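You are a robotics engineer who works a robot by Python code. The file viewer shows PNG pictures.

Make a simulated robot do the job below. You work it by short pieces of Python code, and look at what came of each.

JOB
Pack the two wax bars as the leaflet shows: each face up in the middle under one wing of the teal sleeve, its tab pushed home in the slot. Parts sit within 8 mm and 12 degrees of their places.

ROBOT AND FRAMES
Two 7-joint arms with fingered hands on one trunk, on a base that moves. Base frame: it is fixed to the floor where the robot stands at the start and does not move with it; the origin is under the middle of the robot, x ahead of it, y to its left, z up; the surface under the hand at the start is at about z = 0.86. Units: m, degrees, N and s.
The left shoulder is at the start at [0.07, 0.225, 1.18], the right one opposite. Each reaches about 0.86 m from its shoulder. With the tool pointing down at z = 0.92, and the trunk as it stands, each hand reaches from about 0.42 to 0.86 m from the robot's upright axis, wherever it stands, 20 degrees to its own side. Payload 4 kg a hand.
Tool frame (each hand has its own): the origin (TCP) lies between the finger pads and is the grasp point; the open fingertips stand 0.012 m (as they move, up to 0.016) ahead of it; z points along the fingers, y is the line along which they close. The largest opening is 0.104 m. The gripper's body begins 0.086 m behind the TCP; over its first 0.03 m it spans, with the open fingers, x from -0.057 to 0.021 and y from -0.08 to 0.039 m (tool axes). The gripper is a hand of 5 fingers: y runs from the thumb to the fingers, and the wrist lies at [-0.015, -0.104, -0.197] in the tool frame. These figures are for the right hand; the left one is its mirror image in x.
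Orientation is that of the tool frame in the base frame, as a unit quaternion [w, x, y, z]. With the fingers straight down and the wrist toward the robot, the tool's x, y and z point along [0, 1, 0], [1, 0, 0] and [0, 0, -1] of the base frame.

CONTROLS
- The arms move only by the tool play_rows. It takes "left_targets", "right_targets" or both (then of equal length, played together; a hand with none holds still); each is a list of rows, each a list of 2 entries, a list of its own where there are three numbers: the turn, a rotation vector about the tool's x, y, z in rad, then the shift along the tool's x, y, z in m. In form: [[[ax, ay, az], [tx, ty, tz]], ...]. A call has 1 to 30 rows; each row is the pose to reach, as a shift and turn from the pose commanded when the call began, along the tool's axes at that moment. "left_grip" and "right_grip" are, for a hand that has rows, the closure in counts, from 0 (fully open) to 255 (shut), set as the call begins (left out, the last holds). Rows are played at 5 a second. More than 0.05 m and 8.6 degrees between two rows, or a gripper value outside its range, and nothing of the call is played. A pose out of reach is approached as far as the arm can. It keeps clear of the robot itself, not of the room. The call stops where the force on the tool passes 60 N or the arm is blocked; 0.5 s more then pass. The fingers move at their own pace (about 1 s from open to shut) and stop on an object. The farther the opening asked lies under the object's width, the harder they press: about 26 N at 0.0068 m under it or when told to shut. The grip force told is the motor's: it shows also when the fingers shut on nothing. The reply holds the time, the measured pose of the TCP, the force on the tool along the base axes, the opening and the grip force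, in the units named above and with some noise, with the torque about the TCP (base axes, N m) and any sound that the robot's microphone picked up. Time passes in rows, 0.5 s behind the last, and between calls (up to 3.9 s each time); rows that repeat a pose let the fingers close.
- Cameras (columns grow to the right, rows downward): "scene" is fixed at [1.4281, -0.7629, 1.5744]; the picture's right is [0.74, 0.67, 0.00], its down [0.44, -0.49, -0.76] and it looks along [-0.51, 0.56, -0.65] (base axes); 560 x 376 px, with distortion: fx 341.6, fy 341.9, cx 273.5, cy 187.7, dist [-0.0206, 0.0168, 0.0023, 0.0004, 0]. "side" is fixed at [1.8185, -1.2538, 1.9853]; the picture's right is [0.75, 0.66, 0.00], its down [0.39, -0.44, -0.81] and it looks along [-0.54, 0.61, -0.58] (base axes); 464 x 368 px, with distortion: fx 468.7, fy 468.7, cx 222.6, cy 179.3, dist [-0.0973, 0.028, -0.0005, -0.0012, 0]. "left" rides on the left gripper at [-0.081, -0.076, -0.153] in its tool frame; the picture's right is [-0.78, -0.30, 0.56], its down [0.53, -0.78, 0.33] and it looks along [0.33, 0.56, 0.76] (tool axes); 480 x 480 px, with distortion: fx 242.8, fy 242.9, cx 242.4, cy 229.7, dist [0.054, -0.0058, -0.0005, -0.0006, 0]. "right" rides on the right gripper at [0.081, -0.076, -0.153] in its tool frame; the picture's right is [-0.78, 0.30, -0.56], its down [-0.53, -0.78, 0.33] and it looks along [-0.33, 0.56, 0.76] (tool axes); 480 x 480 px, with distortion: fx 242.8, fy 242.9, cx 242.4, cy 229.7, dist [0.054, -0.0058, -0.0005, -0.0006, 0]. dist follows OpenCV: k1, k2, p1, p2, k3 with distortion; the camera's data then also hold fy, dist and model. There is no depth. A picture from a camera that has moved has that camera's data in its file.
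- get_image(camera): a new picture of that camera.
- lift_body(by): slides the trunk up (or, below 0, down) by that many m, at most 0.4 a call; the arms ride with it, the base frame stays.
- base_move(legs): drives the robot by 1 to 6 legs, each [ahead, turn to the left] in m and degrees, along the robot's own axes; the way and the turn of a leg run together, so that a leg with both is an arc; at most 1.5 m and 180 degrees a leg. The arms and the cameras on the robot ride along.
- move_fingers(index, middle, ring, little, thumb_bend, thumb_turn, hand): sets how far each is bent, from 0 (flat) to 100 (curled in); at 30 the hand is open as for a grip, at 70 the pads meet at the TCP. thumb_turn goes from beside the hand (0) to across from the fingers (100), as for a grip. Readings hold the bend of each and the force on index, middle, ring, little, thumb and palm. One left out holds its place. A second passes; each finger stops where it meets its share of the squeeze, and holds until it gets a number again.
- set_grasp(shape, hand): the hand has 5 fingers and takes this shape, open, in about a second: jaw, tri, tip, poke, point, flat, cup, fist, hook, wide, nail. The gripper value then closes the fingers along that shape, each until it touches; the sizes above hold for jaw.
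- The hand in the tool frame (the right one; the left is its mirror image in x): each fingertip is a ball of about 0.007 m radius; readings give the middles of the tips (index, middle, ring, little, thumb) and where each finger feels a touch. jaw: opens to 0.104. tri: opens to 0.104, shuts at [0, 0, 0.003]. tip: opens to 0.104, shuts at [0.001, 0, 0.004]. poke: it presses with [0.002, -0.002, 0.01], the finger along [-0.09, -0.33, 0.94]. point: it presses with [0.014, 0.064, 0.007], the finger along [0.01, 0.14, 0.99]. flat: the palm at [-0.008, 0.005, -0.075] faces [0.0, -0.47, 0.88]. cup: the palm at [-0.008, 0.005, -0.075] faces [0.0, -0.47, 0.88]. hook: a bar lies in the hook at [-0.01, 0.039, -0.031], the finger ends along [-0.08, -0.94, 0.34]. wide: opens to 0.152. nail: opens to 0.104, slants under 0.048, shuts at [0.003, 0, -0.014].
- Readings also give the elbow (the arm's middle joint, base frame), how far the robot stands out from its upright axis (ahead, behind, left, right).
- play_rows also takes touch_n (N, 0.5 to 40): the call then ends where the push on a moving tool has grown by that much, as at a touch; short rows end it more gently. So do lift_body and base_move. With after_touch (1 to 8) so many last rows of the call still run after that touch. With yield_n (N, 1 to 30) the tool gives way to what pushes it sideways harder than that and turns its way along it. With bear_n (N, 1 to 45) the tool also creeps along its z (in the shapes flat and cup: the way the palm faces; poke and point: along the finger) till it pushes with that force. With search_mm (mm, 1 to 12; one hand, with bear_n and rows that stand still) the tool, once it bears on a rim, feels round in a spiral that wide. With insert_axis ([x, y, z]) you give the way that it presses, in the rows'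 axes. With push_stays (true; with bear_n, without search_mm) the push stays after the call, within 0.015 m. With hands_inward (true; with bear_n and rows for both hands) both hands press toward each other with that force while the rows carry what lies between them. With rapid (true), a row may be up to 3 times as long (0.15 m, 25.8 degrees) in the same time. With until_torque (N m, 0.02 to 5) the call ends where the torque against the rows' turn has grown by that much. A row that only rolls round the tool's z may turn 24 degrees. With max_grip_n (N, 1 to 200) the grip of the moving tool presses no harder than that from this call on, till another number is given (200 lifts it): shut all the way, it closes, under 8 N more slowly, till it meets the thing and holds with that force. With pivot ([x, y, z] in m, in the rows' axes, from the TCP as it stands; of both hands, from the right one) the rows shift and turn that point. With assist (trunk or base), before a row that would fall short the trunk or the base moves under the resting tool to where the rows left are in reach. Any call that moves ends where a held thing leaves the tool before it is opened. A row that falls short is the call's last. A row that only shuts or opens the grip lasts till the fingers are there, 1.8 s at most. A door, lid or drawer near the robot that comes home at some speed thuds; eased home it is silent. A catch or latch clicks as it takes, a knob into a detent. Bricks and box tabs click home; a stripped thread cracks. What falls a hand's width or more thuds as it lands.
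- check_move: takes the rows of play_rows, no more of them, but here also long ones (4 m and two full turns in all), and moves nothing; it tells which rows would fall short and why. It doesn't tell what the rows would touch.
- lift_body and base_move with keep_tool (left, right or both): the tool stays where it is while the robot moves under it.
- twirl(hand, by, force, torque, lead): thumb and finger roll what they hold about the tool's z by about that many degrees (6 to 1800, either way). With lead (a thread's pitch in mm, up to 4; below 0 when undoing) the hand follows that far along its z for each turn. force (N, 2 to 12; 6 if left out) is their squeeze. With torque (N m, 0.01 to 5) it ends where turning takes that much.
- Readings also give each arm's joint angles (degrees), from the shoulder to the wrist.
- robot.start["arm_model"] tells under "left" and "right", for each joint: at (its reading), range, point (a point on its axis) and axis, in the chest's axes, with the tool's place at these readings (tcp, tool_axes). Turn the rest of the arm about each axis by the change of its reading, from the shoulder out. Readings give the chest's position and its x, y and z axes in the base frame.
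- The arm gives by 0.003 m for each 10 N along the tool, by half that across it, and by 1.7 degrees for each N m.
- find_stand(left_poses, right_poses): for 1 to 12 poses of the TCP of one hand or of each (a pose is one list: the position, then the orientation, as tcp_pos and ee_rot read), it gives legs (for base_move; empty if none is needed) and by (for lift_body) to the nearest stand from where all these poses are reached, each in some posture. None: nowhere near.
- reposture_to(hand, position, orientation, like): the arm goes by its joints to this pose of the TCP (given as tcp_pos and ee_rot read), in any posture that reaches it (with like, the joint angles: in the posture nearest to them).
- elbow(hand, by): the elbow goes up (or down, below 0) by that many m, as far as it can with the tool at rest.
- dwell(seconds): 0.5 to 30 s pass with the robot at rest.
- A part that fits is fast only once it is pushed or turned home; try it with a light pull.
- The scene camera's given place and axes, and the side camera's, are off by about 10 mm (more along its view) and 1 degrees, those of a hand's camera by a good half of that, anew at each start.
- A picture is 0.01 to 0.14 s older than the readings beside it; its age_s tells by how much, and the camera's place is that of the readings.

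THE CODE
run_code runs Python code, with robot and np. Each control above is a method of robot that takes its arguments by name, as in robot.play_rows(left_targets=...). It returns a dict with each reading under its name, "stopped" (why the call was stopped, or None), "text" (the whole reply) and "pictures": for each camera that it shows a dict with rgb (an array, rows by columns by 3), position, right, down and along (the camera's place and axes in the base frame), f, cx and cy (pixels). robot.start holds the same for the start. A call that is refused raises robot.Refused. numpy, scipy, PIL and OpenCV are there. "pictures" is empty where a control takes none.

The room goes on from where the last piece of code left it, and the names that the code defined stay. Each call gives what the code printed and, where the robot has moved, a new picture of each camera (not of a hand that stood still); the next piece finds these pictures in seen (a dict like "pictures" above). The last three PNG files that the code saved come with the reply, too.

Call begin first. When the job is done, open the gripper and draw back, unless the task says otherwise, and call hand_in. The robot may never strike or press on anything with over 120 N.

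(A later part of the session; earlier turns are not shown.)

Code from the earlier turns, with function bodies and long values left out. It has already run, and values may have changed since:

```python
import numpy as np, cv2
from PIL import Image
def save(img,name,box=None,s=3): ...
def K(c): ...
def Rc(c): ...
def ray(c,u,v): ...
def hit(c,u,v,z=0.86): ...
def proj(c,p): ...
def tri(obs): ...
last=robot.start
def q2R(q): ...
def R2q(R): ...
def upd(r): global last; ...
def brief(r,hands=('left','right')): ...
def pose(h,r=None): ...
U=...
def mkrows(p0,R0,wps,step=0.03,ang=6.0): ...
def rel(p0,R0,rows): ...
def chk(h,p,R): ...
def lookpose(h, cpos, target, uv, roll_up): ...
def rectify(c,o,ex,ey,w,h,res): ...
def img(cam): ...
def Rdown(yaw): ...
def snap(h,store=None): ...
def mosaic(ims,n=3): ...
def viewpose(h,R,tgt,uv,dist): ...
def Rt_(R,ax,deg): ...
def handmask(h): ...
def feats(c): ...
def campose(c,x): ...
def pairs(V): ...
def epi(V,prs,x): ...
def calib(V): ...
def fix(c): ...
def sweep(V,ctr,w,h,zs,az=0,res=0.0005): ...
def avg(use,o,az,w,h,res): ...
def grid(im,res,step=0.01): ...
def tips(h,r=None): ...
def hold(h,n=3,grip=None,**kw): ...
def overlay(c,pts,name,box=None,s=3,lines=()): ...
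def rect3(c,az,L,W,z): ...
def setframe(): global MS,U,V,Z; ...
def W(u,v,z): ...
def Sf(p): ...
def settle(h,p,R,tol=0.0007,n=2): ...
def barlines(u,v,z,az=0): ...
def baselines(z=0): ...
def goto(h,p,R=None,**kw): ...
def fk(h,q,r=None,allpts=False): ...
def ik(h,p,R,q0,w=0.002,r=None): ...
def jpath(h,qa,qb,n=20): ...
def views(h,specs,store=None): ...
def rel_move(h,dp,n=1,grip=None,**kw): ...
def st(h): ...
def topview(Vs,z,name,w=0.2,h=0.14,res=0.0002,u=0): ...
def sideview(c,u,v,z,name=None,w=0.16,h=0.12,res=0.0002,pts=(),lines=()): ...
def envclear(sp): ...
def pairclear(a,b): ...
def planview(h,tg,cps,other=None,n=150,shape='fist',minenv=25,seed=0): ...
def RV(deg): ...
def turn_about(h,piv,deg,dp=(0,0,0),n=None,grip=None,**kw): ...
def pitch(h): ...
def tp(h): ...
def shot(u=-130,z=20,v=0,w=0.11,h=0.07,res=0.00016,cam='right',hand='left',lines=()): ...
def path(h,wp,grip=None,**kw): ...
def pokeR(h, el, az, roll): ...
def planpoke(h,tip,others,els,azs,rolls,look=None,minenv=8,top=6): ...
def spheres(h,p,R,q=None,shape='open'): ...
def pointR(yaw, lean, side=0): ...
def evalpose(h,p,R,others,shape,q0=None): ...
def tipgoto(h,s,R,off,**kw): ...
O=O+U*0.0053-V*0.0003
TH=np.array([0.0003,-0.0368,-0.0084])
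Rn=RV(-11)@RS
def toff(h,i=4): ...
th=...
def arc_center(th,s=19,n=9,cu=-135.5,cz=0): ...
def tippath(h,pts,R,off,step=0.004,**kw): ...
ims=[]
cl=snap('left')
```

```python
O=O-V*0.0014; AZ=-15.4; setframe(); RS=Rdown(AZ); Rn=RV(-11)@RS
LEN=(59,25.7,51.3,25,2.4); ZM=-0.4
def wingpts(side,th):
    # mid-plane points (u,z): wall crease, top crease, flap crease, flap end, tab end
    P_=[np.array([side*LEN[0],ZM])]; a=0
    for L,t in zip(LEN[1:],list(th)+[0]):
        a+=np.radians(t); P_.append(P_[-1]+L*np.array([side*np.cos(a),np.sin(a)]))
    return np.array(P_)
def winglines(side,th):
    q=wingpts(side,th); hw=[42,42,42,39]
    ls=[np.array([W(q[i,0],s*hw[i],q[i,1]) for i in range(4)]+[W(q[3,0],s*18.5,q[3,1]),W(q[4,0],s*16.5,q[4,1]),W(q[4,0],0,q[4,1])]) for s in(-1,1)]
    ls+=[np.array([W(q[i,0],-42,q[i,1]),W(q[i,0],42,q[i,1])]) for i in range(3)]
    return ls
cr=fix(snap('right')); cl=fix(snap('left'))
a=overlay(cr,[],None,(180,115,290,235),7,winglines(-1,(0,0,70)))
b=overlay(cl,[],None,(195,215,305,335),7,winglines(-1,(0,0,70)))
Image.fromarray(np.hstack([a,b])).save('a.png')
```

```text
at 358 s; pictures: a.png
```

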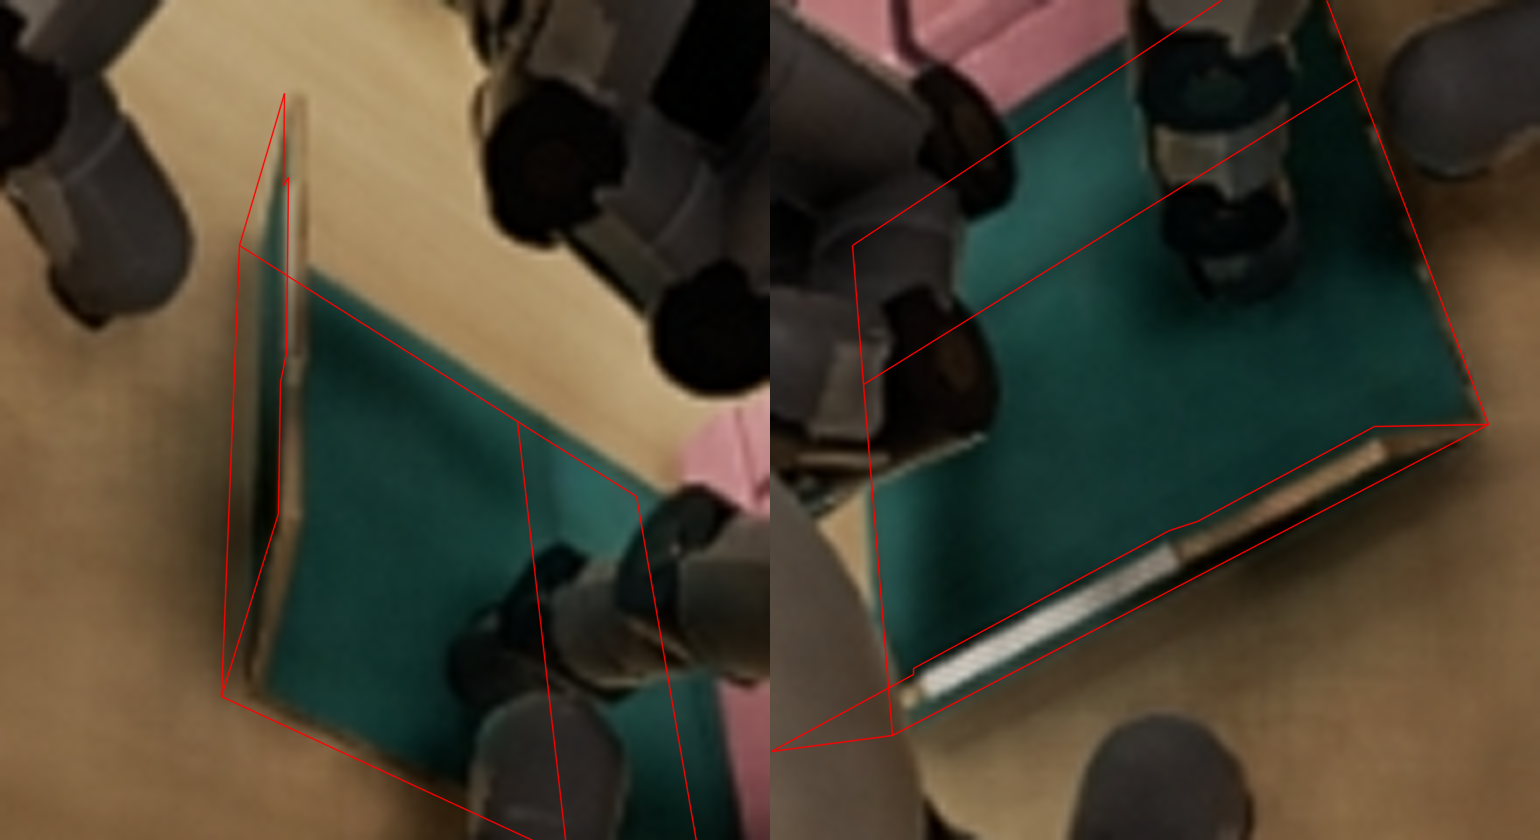

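```python
ims=[]
pts=[(arc_center(t)[0],0,arc_center(t)[1]) for t in (80,95,110,120,129)]
tippath('left',pts,Rn,TH,step=0.003); upd(robot.dwell(seconds=0.5)); st('left'); toff('left'); tp('left')
cl=fix(snap('left')); b0=overlay(cl,[],None,(195,235,305,355),5,winglines(-1,(0,0,122)))
tippath('left',[(-165,0,20)],Rn,TH,step=0.005); upd(robot.dwell(seconds=0.5)); st('left')
cr=fix(snap('right')); cl=fix(snap('left'))
a=overlay(cr,[],None,(180,115,290,235),5,winglines(-1,(0,0,87)))
b=overlay(cl,[],None,(195,215,305,335),5,winglines(-1,(0,0,87)))
Image.fromarray(np.hstack([b0,a,b])).save('a.png')
```

```text
left tcp [-94.5  -1.3  19.8] F [-2.6  0.8  1.2] ff [0.0, 0.0, 0.0, 0.1, 2.5, 0.0] w 0.0449 q [75.0, 25.7, -94.5, 107.6, 25.4, -79.7, 89.3]
   contact [-127.8    3.5   11.2] rel tip [ 5.5  4.8 -8.1]
  tips [[-110.6, -6.1, 75.6], [-133.2, -1.2, 19.4]] pitch -10.9 touch [None, None, None, None, [0.0047, -0.0343, 0.0021]]
left tcp [-126.2    1.5   18.4] F [ 0.2 -0.1 -0.5] ff [0.1, 0.0, 0.0, 0.0, 0.1, 0.0] w 0.0441 q [73.4, 26.7, -94.8, 113.7, 23.2, -84.7, 92.2]
at 364 s; pictures: scene, left, side, a.png
```

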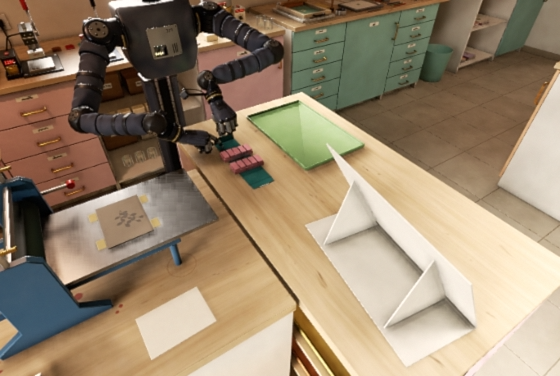

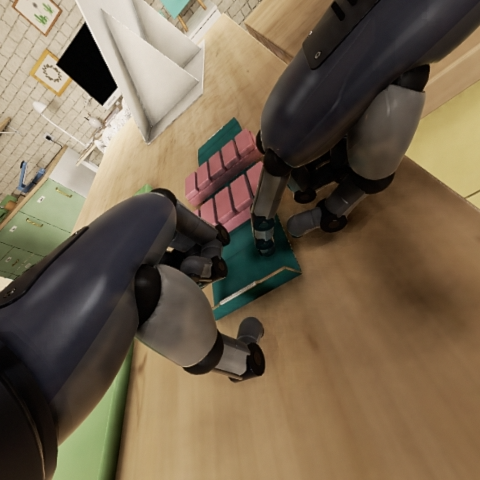

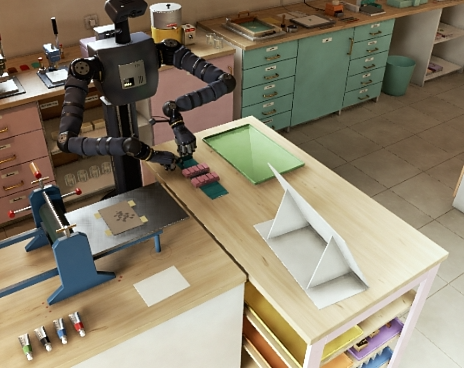

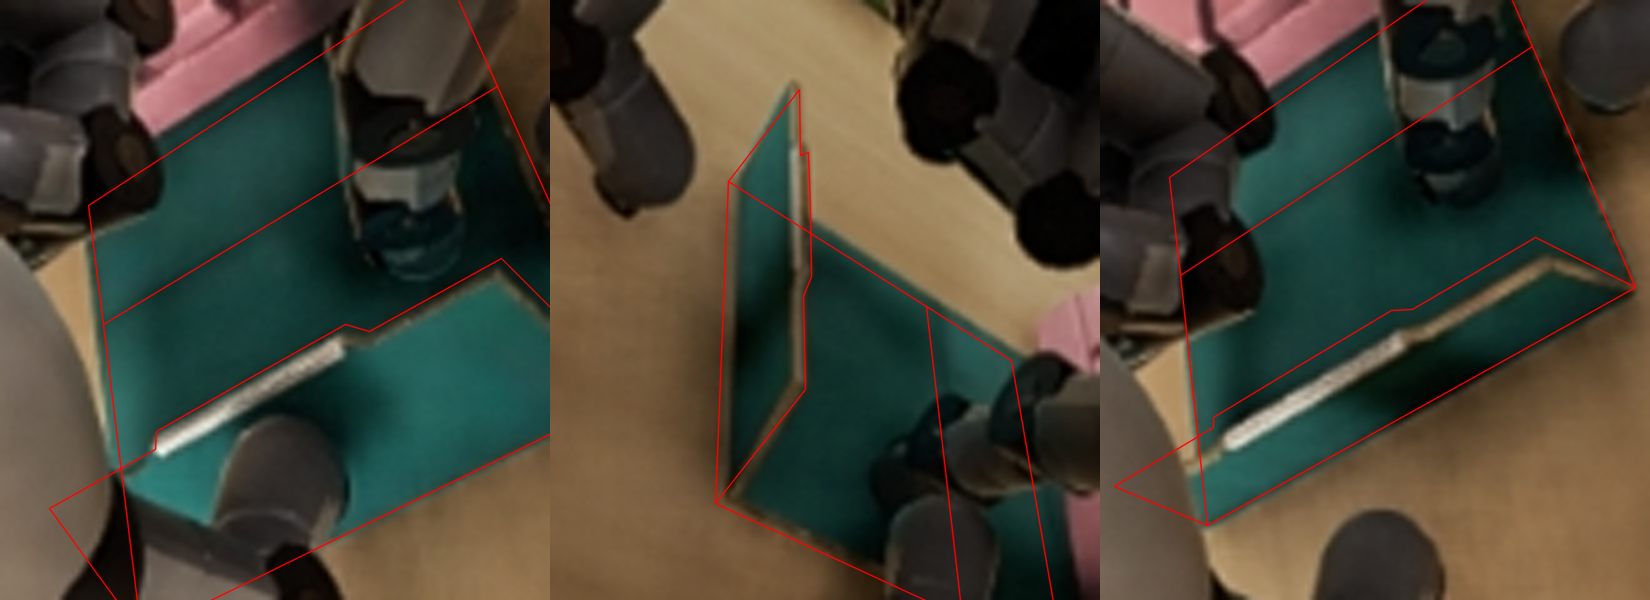

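```python
tippath('left',[(-148,0,21),(-138,0,24),(-129.5,0,25)],Rn,TH,step=0.003); upd(robot.dwell(seconds=0.5)); st('left'); toff('left'); tp('left')
cl=fix(snap('left')); b0=overlay(cl,[],None,(195,235,305,355),5,winglines(-1,(0,0,122)))
tippath('left',[(-140,0,24),(-165,0,20)],Rn,TH,step=0.005); upd(robot.dwell(seconds=0.5)); st('left')
cr=fix(snap('right')); cl=fix(snap('left'))
a=overlay(cr,[],None,(180,115,290,235),5,winglines(-1,(0,0,87)))
b=overlay(cl,[],None,(195,215,305,335),5,winglines(-1,(0,0,87)))
Image.fromarray(np.hstack([b0,a,b])).save('a.png')
```

```text
left tcp [-92.2  -1.5  24.3] F [-0.9  0.1 -0.2] ff [0.0, 0.1, 0.0, 0.0, 1.5, 0.0] w 0.0446 q [74.8, 25.2, -93.7, 106.9, 25.8, -80.4, 88.7]
   contact [-126.6    2.3   15.7] rel tip [ 3.8  4.1 -9.1]
  tips [[-108.1, -6.6, 80.1], [-130.3, -1.9, 24.9]] pitch -10.8 touch [None, None, None, None, [0.0038, -0.0354, 0.002]]
left tcp [-127.     0.8   18.4] F [ 0.4 -0.5  1. ] ff [0.0, 0.0, 0.0, 0.1, 0.0, 0.0] w 0.044 q [73.8, 26.5, -95.3, 113.6, 23.7, -84.7, 92.4]
at 370 s; pictures: scene, right, side, a.png
```

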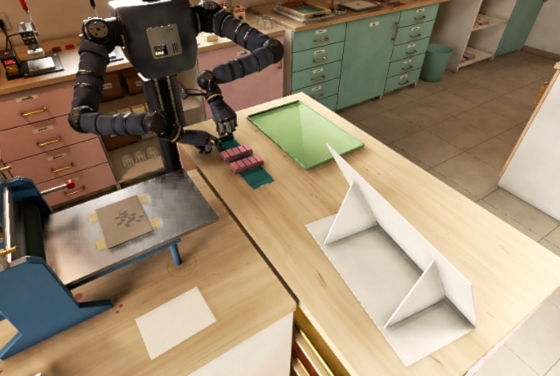

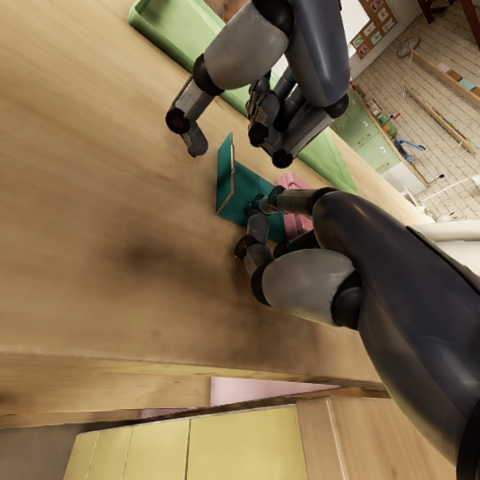

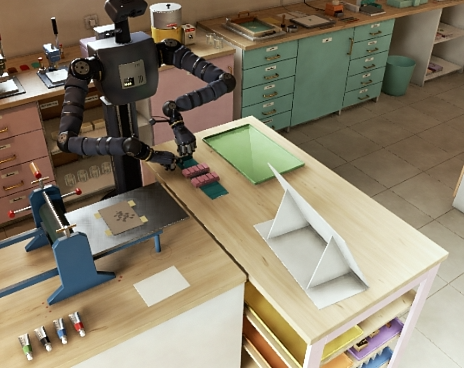

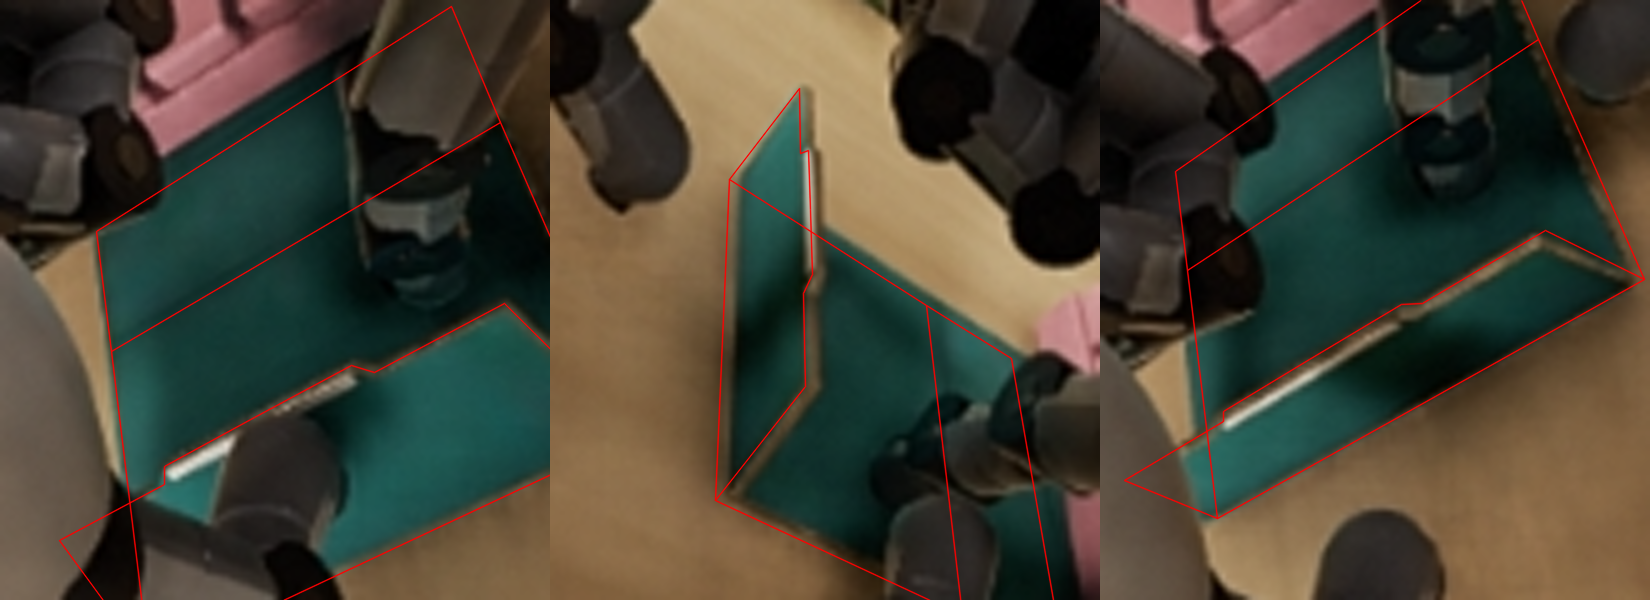

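```python
tippath('left',[(-148,0,21),(-138,0,24),(-129.5,0,25),(-127.5,0,24)],Rn,TH,step=0.003); upd(robot.dwell(seconds=0.5)); st('left'); toff('left'); tp('left')
tippath('left',[(-140,0,24),(-175,0,22)],Rn,TH,step=0.005)
tipgoto('left',(-200,30,70),Rn,TH)
rel_move('right',[0,-3,14],4); st('right')
rel_move('right',[0,-60,50],5)
r=upd(robot.set_grasp(shape='fist',hand='right'))
# low side view of the near wing and the middle
pL=W(-120,0,40); qL,_,_=ik('left',pL,RS,last['left_joint angles'],w=0.02); oth=spheres('left',pL,RS,qL)
res=planview('right',W(-65,0,25),[W(u,v,z) for u in(-80,-55,-30) for v in(-170,-200) for z in(70,90,110)],oth,n=100,minenv=18)
```

```text
left tcp [-88.4  -1.   23.7] F [-2.2  0.   0.2] ff [0.1, 0.1, 0.1, 0.0, 1.8, 0.1] w 0.0443 q [74.5, 25.4, -93.5, 106.6, 25.2, -79.5, 88.2]
   contact [-121.3    3.4   15.1] rel tip [ 4.6  3.8 -8. ]
  tips [[-104.8, -5.7, 79.4], [-125.9, -0.4, 23.0]] pitch -11.3 touch [None, None, None, None, [0.0041, -0.034, 0.002]]
right tcp [-104.5  -91.7   -0.7] F [-0.1 -0.5 -0.1] ff [0.0, 0.0, 0.0, 0.0, 0.0, 0.1] w 0.096 q [45.2, 32.7, -48.2, 91.0, 82.1, -61.5, -39.3]
115 tcp [ 57. -36.  38.] q [ 63.   6. -36.  32.  99. -68. -98.] (120, 140) cam [ -55. -170.  110.] env 24 oth 77 mg 29
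114 tcp [ 57. -64.  42.] q [ 63.   9. -33.  31. 102. -71. -98.] (120, 140) cam [ -55. -200.  110.] env 23 oth 90 mg 29
114 tcp [ 49. -78.  45.] q [ 54.  16. -34.  51.  99. -62. -87.] (120, 140) cam [ -80. -200.  110.] env 23 oth 89 mg 39
114 tcp [ 57. -64.  43.] q [ 63.   9. -33.  31. 102. -71. -99.] (120, 140) cam [ -55. -200.  110.] env 23 oth 90 mg 29
at 382 s; pictures: scene, right, left, side
```

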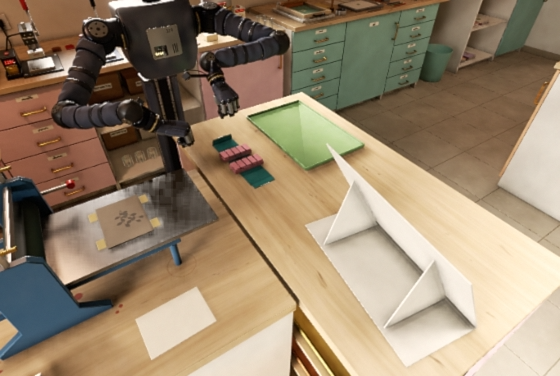

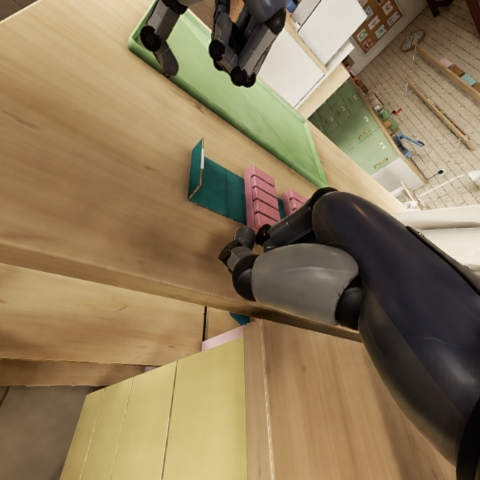

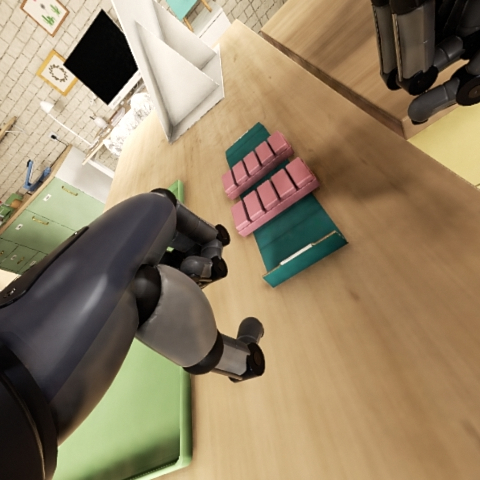

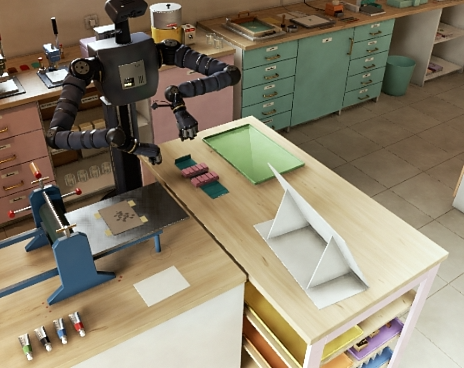

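```python
res=planview('right',W(-65,0,30),[W(u,v,z) for u in(-110,-85,-60) for v in(-210,-240) for z in(110,130)],oth,n=100,minenv=30)
pv,Rv=res[0][1],res[0][2]
r=goto('right',pv+Z*0.05,Rv,via=[(pose('right')[0]+Z*0.06,pose('right')[1])]); print(Sf(r['right_elbow']))
r=goto('right',pv,Rv,step=0.01,touch_n=8); print(Sf(r['right_elbow'])); st('right')
r=upd(robot.set_grasp(shape='tip',hand='left'))
V5=views('left',[(AZ,'x',15,W(-20,0,10),(340,240),0.27),(AZ-30,'x',0,W(-20,0,10),(345,220),0.29)])
topview(V5[:1],21,'a.png',w=0.3,h=0.14,res=0.00025,u=-10); topview(V5[:1],0.3,'b.png',w=0.36,h=0.14,res=0.00025,u=0)
cr=fix(snap('right'))
overlay(cr,[],'c.png',(0,0,300,300),3.5,winglines(-1,(0,0,88))+baselines())
```

```text
138 tcp [ 33. -91.  97.] q [ 50.  24. -35.  73.  95. -54. -87.] (120, 140) cam [-110. -210.  130.] env 77 oth 84 mg 47
138 tcp [ 34. -90.  87.] q [ 46.  22. -31.  71.  98. -54. -92.] (120, 140) cam [-110. -210.  110.] env 54 oth 83 mg 45
136 tcp [ 29. -83. 112.] q [ 49.  24. -34.  76.  95. -55. -94.] (120, 140) cam [-110. -210.  130.] env 75 oth 79 mg 47
135 tcp [ 42. -94.  51.] q [ 59.  20. -44.  60.  90. -64. -88.] (190, 110) cam [ -85. -210.  130.] env 45 oth 81 mg 43
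[-323.1076 -389.5839  151.3   ]
[-333.043  -379.8737  126.4   ]
right tcp [ 31.4 -90.8  95.9] F [-1.  -0.9 -1.2] ff [0.0, 0.0, 0.0, 0.1, 0.0, 0.0] w 0.0959 q [49.1, 24.0, -34.3, 73.5, 94.7, -54.1, -87.8]
at 397 s; pictures: scene, right, left, side, a.png, b.png, c.png
```

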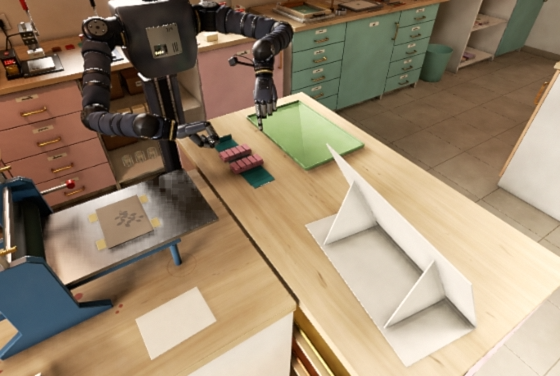

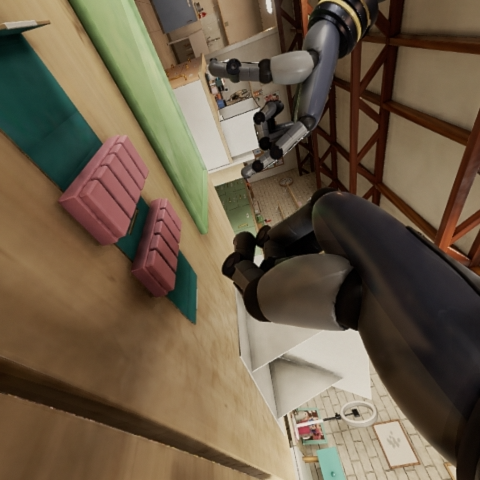

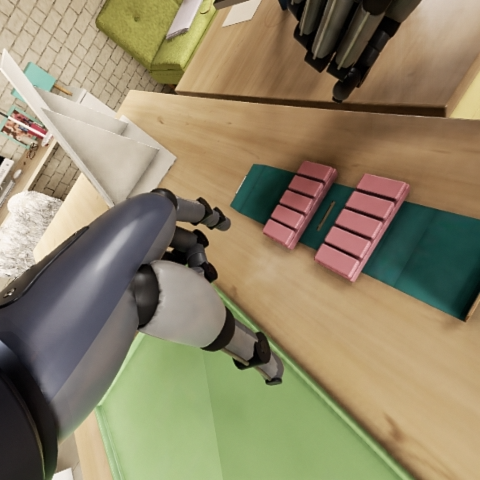

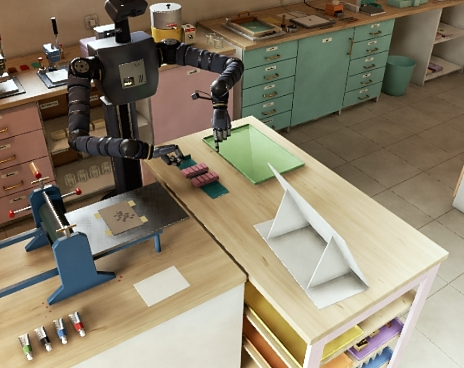

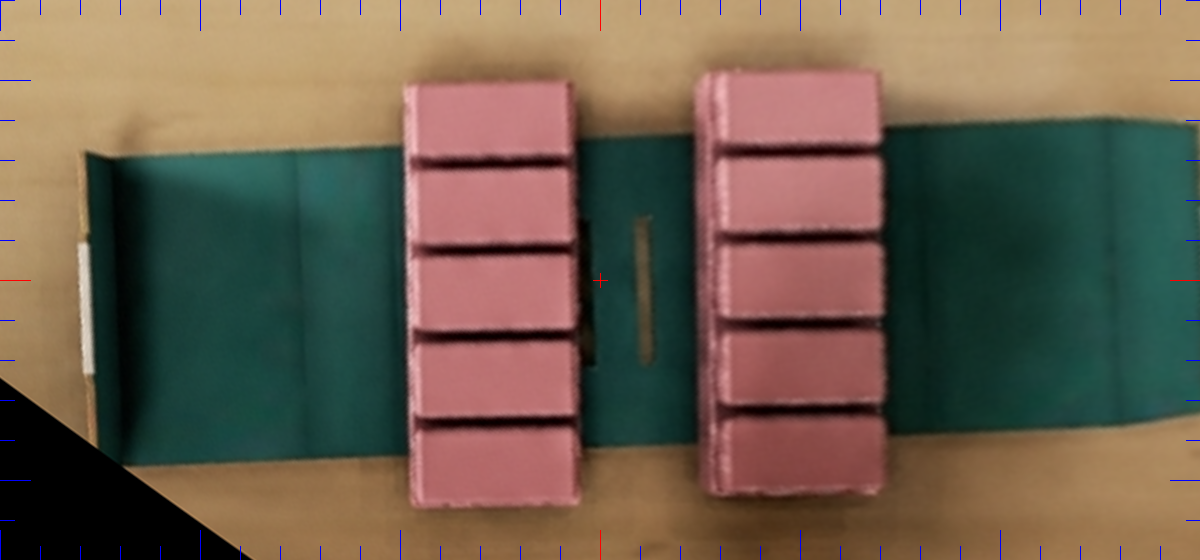

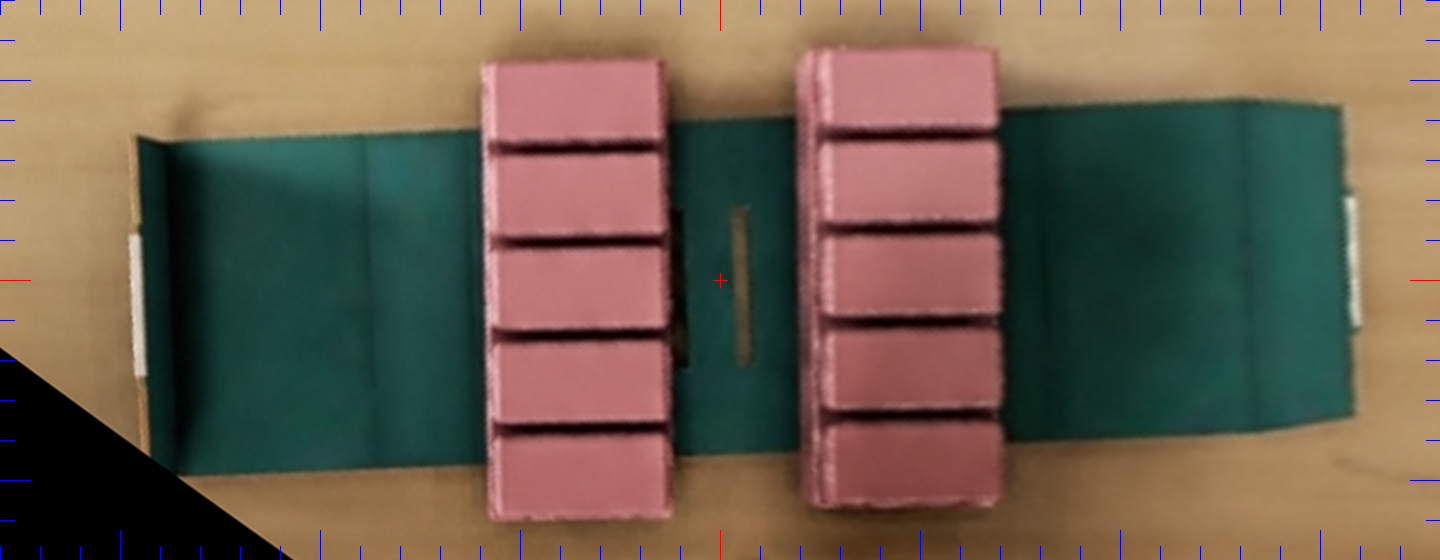

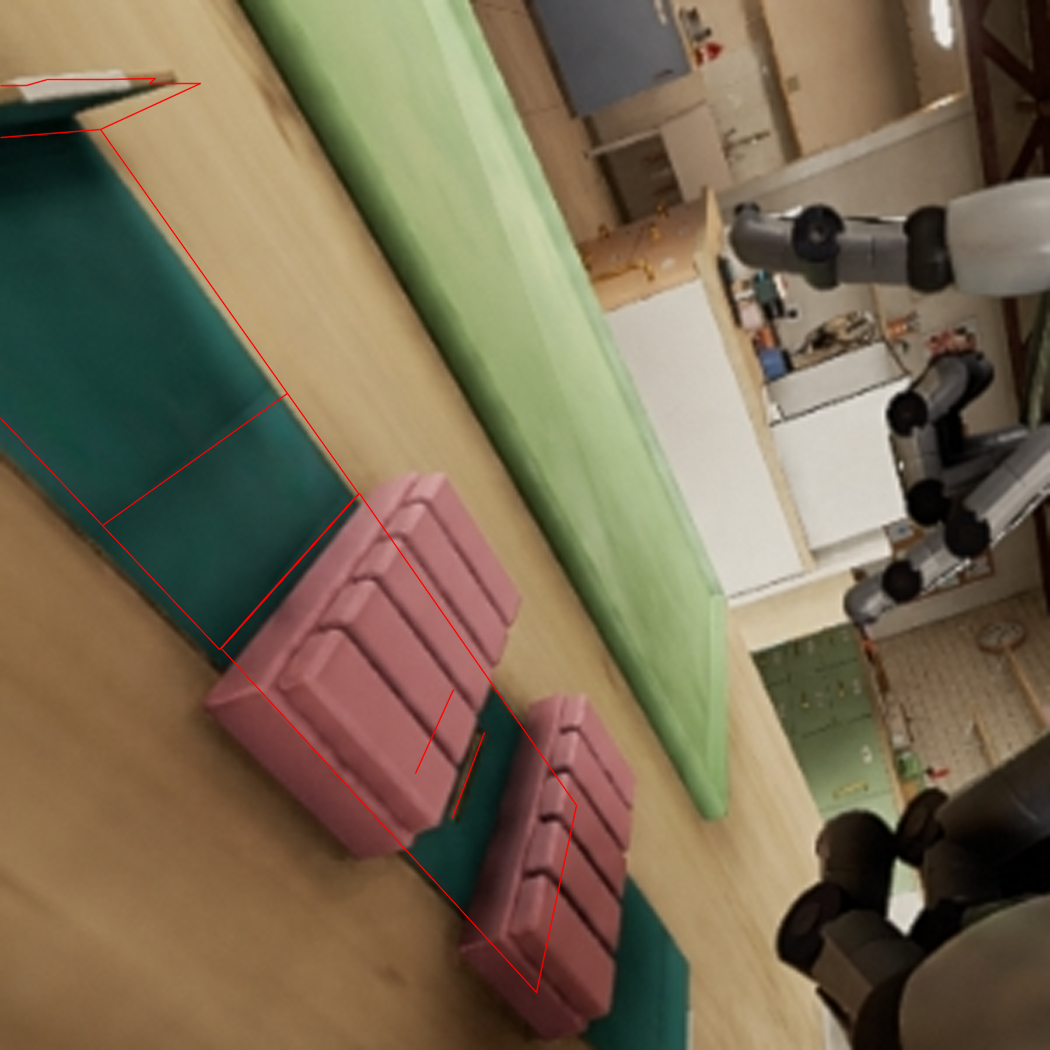

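```python
O=O-U*0.003-V*0.0017; AZ=-13.05; setframe(); RS=Rdown(AZ)
print(last['left_fingertips'])
IX=np.array(last['left_fingertips'][0]); Rp=RV(25)@RS
r=goto('right',pv-V*0.03+Z*0.02,Rv)
print(chk('left',W(80,-2,11)-Rp@IX,Rp))
tippath('left',[(80,0,90),(80,-1,30)],Rp,IX,step=0.02)
tipgoto('left',(80,-1,12),Rp,IX,step=0.004,touch_n=3); st('left'); tp('left')
tipgoto('left',(66,-1,12),Rp,IX,step=0.002); upd(robot.dwell(seconds=0.5)); st('left'); tp('left'); toff('left',0)
cr=fix(snap('right'))
overlay(cr,tips('left')[[0]],'c.png',(40,100,260,320),4.5,winglines(-1,(0,0,88))+baselines()+barlines(33.5,0,0.6)+barlines(-33.5,0,0.6))
```

```text
[[-0.0003, 0.0583, 0.002], [0.0092, -0.004, -0.0471], [0.0249, -0.0064, -0.0545], [0.036, -0.0074, -0.0617], [-0.0007, -0.0589, 0.001]]
every row is in reach
left fingertips at the last pose, as now bent (base frame): [[0.76, -0.155, 0.871], [0.727, -0.139, 0.942], [0.732, -0.123, 0.95], [0.736, -0.113, 0.957], [0.657, -0.132, 0.922]]
left tcp [28.8  0.5 38.5] F [-0.5  0.2  0. ] ff [0.1, 0.0, 0.0, 0.0, 0.0, 0.0] w 0.0921 q [82.1, -2.3, -80.3, 30.8, 70.8, -78.6, 34.7]
  tips [[80.7, 0.1, 11.7], [-24.8, -0.1, 62.8]] pitch 25.3 touch None
left tcp [13.4  0.4 37.9] F [ 0.4 -0.2  0.3] ff [0.2, 0.0, 0.1, 0.1, 0.0, 0.0] w 0.0921 q [83.5, 2.8, -86.5, 41.9, 75.5, -77.9, 41.4]
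  tips [[65.5, 0.1, 11.6], [-40.4, -0.3, 61.8]] pitch 24.9 touch None
at 409 s; pictures: scene, right, left, side, c.png
```

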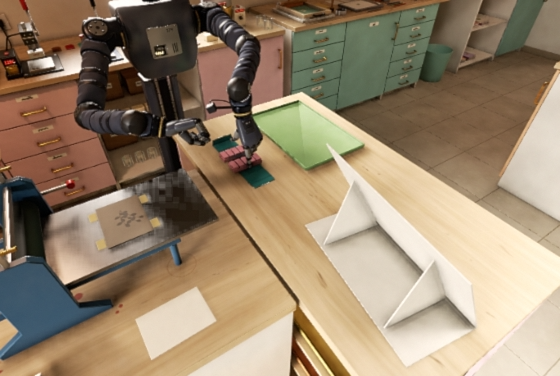

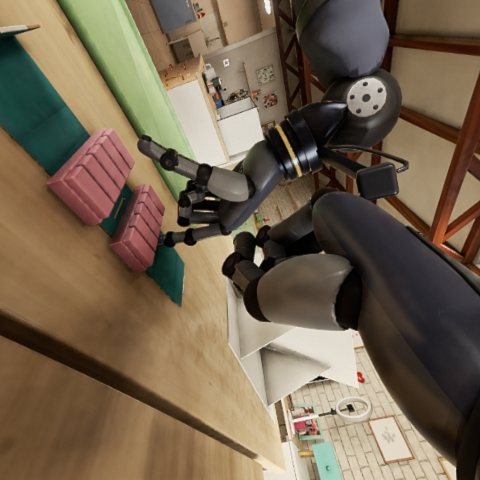

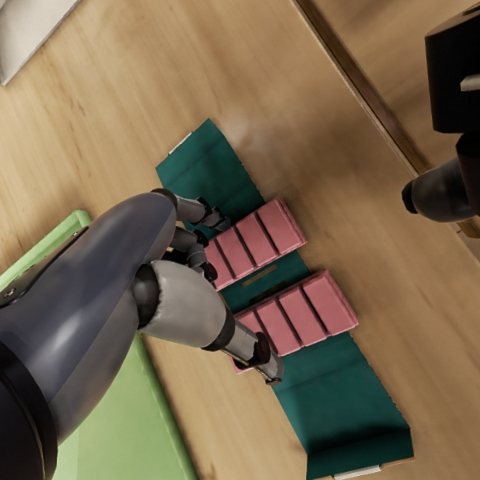

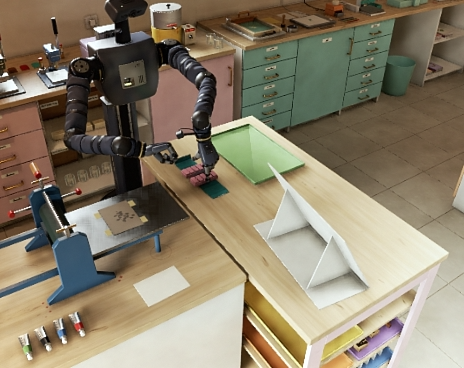

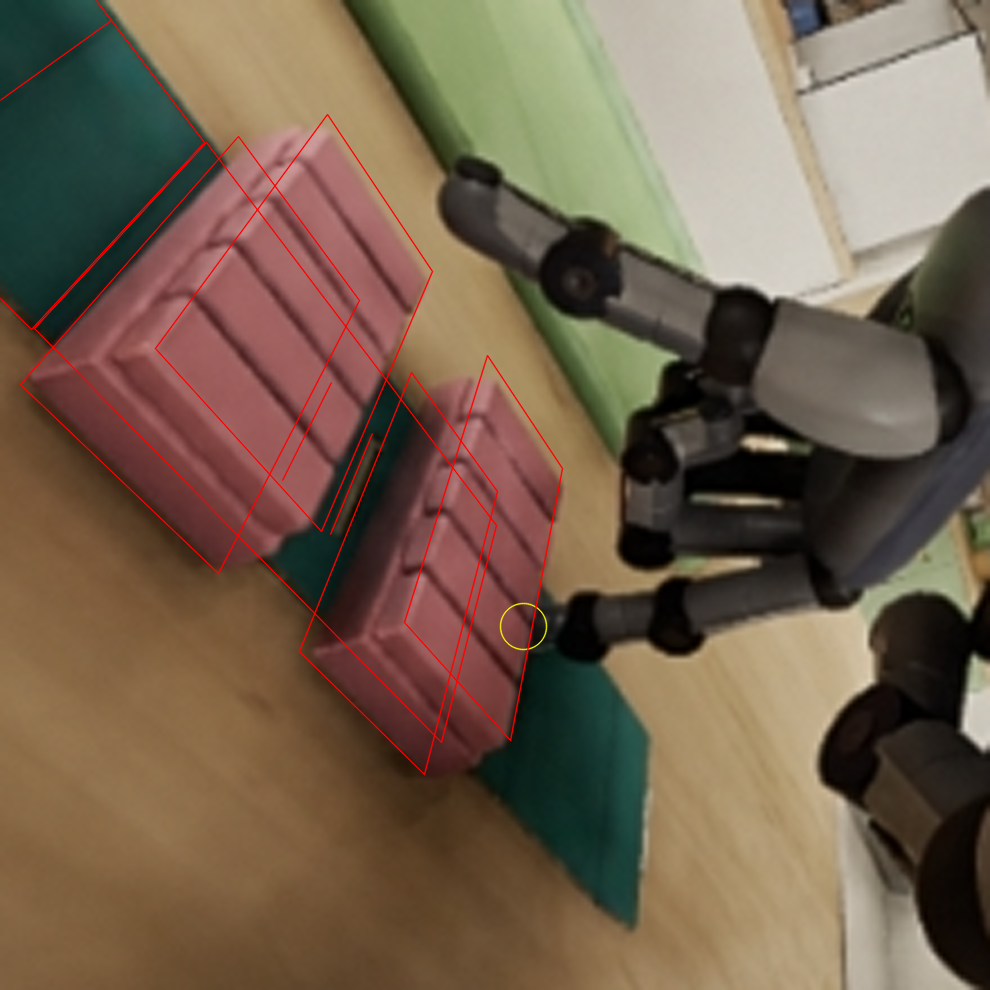

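```python
cl=snap('left'); topview([cl],20,'a.png',w=0.3,h=0.14,res=0.00025,u=0); topview([cl],0.3,'b.png',w=0.36,h=0.14,res=0.00025,u=0)
```

```text
at 411 s; pictures: a.png, b.png
```

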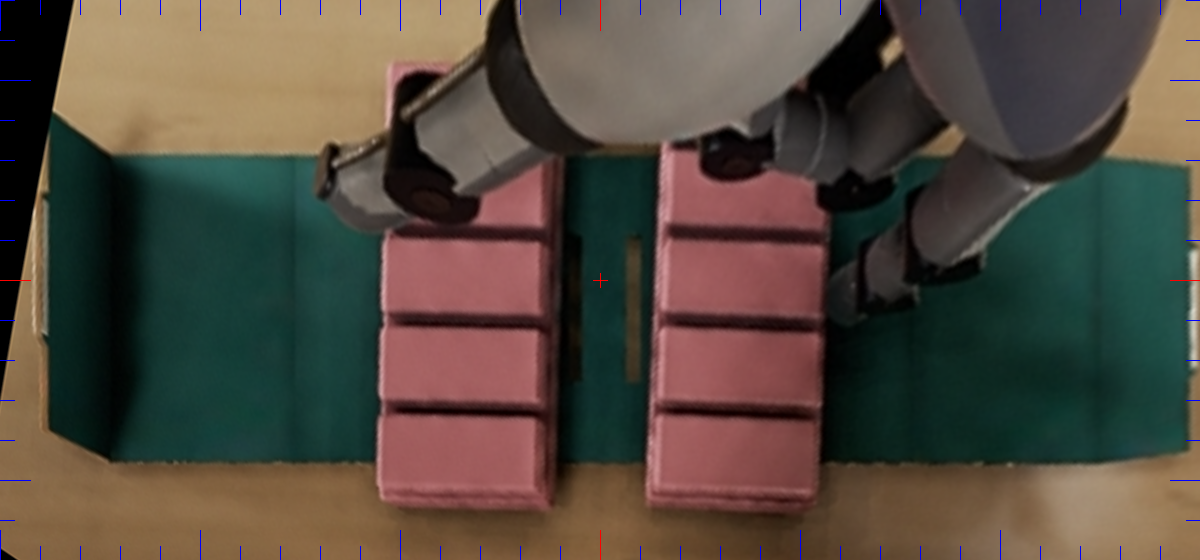

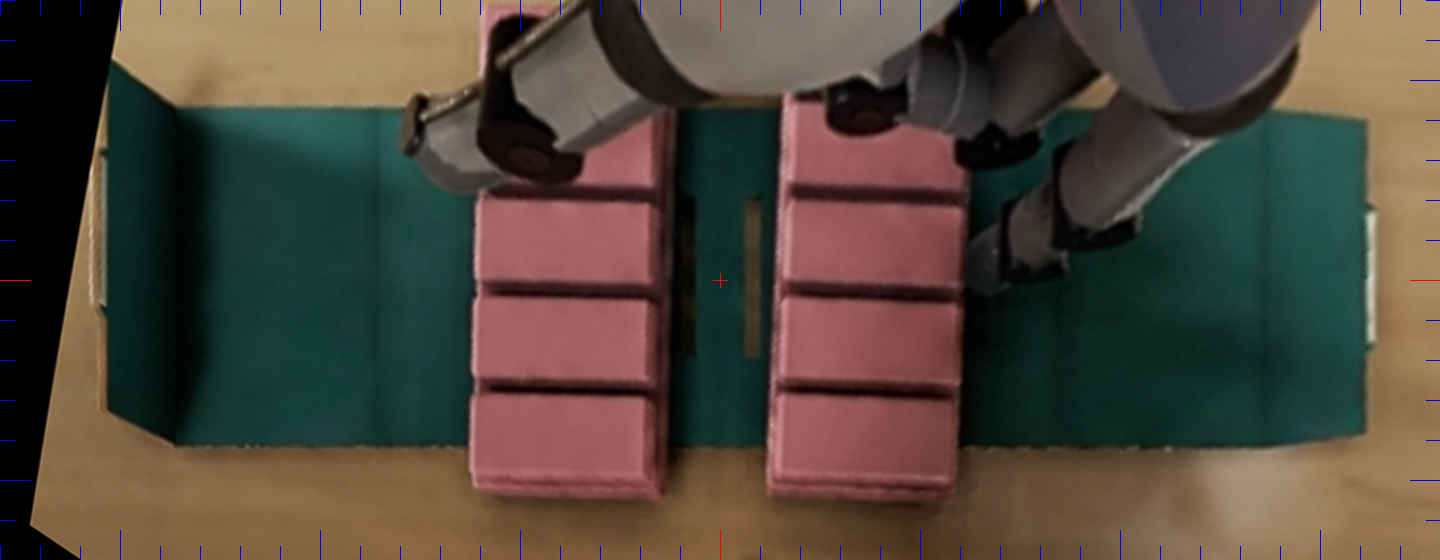

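```python
rel_move('left',[-2,0,0],2); rel_move('left',[6,0,3],2); rel_move('left',[0,0,60],5)
r=goto('left',W(-136,0,75),RS,grip=195); r=hold('left',4); print(r['left_fingertips'],r['left_grip_width'])
def pinchpose(side,th,s=19):
    q=wingpts(side,th); d=(q[3]-q[2])/25; return q[2]+d*s
plan=[((0,0,88),0),((6,4,88),5),((15,10,88),12),((25,16,87),20),((38,21,85),28),((52,21,83),35),((66,21,82),42)]
for th,pt in plan:
    pp=pinchpose(-1,th); R=RV(pt)@RS; p=W(pp[0],0,pp[1])-R@np.array([0,0,0.004]); e=evalpose('left',p,R,[spheres('right',*pose('right'),last['right_joint angles'],'fist')],'open'); print(th,pp.round(1),e[0].round(),e[1:])
print(chk('left',p,R)[:200])
```

```text
[[0.0001, 0.0189, 0.0038], [0.0092, -0.004, -0.0471], [0.0247, -0.0069, -0.0552], [0.036, -0.0074, -0.0617], [-0.0001, -0.0197, 0.0032]] 0.0236
(0, 0, 88) [-136.7   18.6] [ 80.  24. -96. 110.  40. -84.  93.] (np.float64(0.0), np.float64(0.0), 12, 127, 31)
(6, 4, 88) [-132.4   30. ] [ 81.  24. -93. 107.  48. -84.  88.] (np.float64(0.0), np.float64(0.0), 19, 118, 31)
(15, 10, 88) [-122.9   45.4] [ 82.  23. -89. 100.  58. -84.  80.] (np.float64(0.0), np.float64(0.0), 2, 103, 31)
(25, 16, 87) [-109.3   59.1] [ 82.  20. -85.  90.  67. -87.  71.] (np.float64(0.0), np.float64(0.0), 10, 79, 28)
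(38, 21, 85) [-90.3  70.6] [ 82.  16. -81.  77.  73. -91.  61.] (np.float64(0.0), np.float64(0.0), 16, 50, 24)
(52, 21, 83) [-72.5  76.6] [ 82.  10. -77.  62.  76. -95.  52.] (np.float64(0.0), np.float64(0.0), 17, 30, 20)
(66, 21, 82) [-53.5  77.9] [ 83.   2. -74.  42.  76. -99.  40.] (np.float64(0.0), np.float64(0.0), 14, 19, 16)
every row is in reach
left fingertips at the last pose, as now bent (base frame): [[0.644, -0.126, 0.927], [0.663, -0.121, 0.981], [0.669, -0.106, 0.989], [0.676, -0.096, 0.995], [0.617, -0.119, 0.954
at 419 s; pictures: scene, left, side
```

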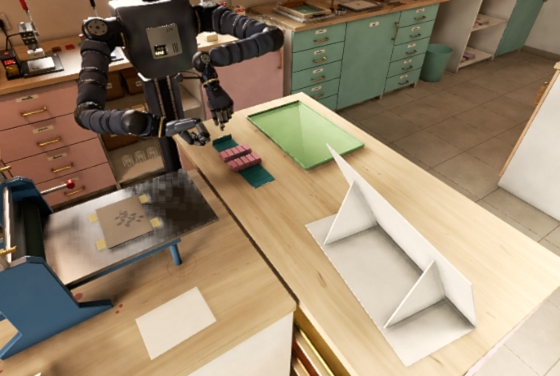

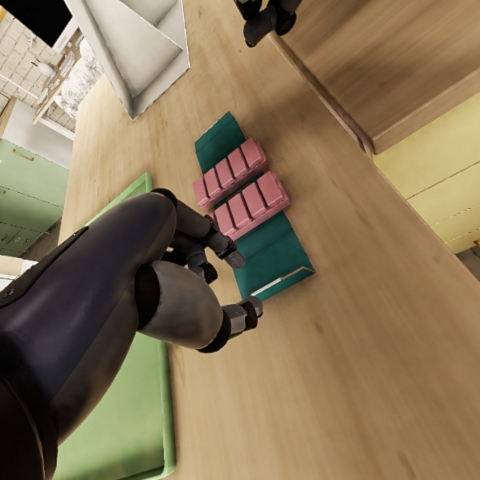

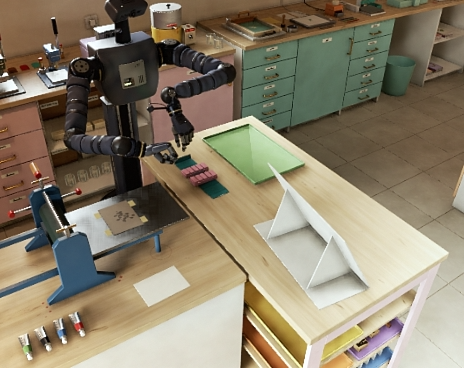

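```python
r=goto('right',pv-V*0.05+Z*0.02-U*0.015,Rv)
r=goto('left',W(-136.5,0,45),RS,step=0.01)
r=goto('left',W(-136.5,0,22),RS,step=0.004,touch_n=3); st('left')
r=hold('left',8,grip=255,max_grip_n=3); st('left'); tp('left')
def wingshot(side,th,name=None,cam='right',box=(0,0,240,240),s=3,hand='left'):
    c=fix(snap(cam)); return overlay(c,tips(hand)[[0,4]],name,box,s,winglines(side,th))
wingshot(-1,(0,0,88),'a.png',s=4)
```

```text
left tcp [-135.8    0.1   20.8] F [-0.7 -0.2 -0.4] ff [0.0, 0.1, 0.0, 0.0, 0.0, 0.0] w 0.0236 q [80.0, 23.8, -96.5, 109.9, 40.3, -84.0, 92.5]
left tcp [-135.5   -0.2   21.2] F [0.8 0.6 0.1] ff [3.4, 0.0, 0.1, 0.1, 2.5, 0.1] w 0.0 q [80.0, 23.7, -96.4, 109.8, 40.4, -84.0, 92.5]
  tips [[-132.0, -2.4, 17.9], [-144.9, -0.2, 17.8]] pitch -0.2 touch [[-0.0019, -0.0006, 0.0058], None, None, None, [-0.0003, -0.0034, 0.0019]]
at 425 s; pictures: scene, right, left, side, a.png
```

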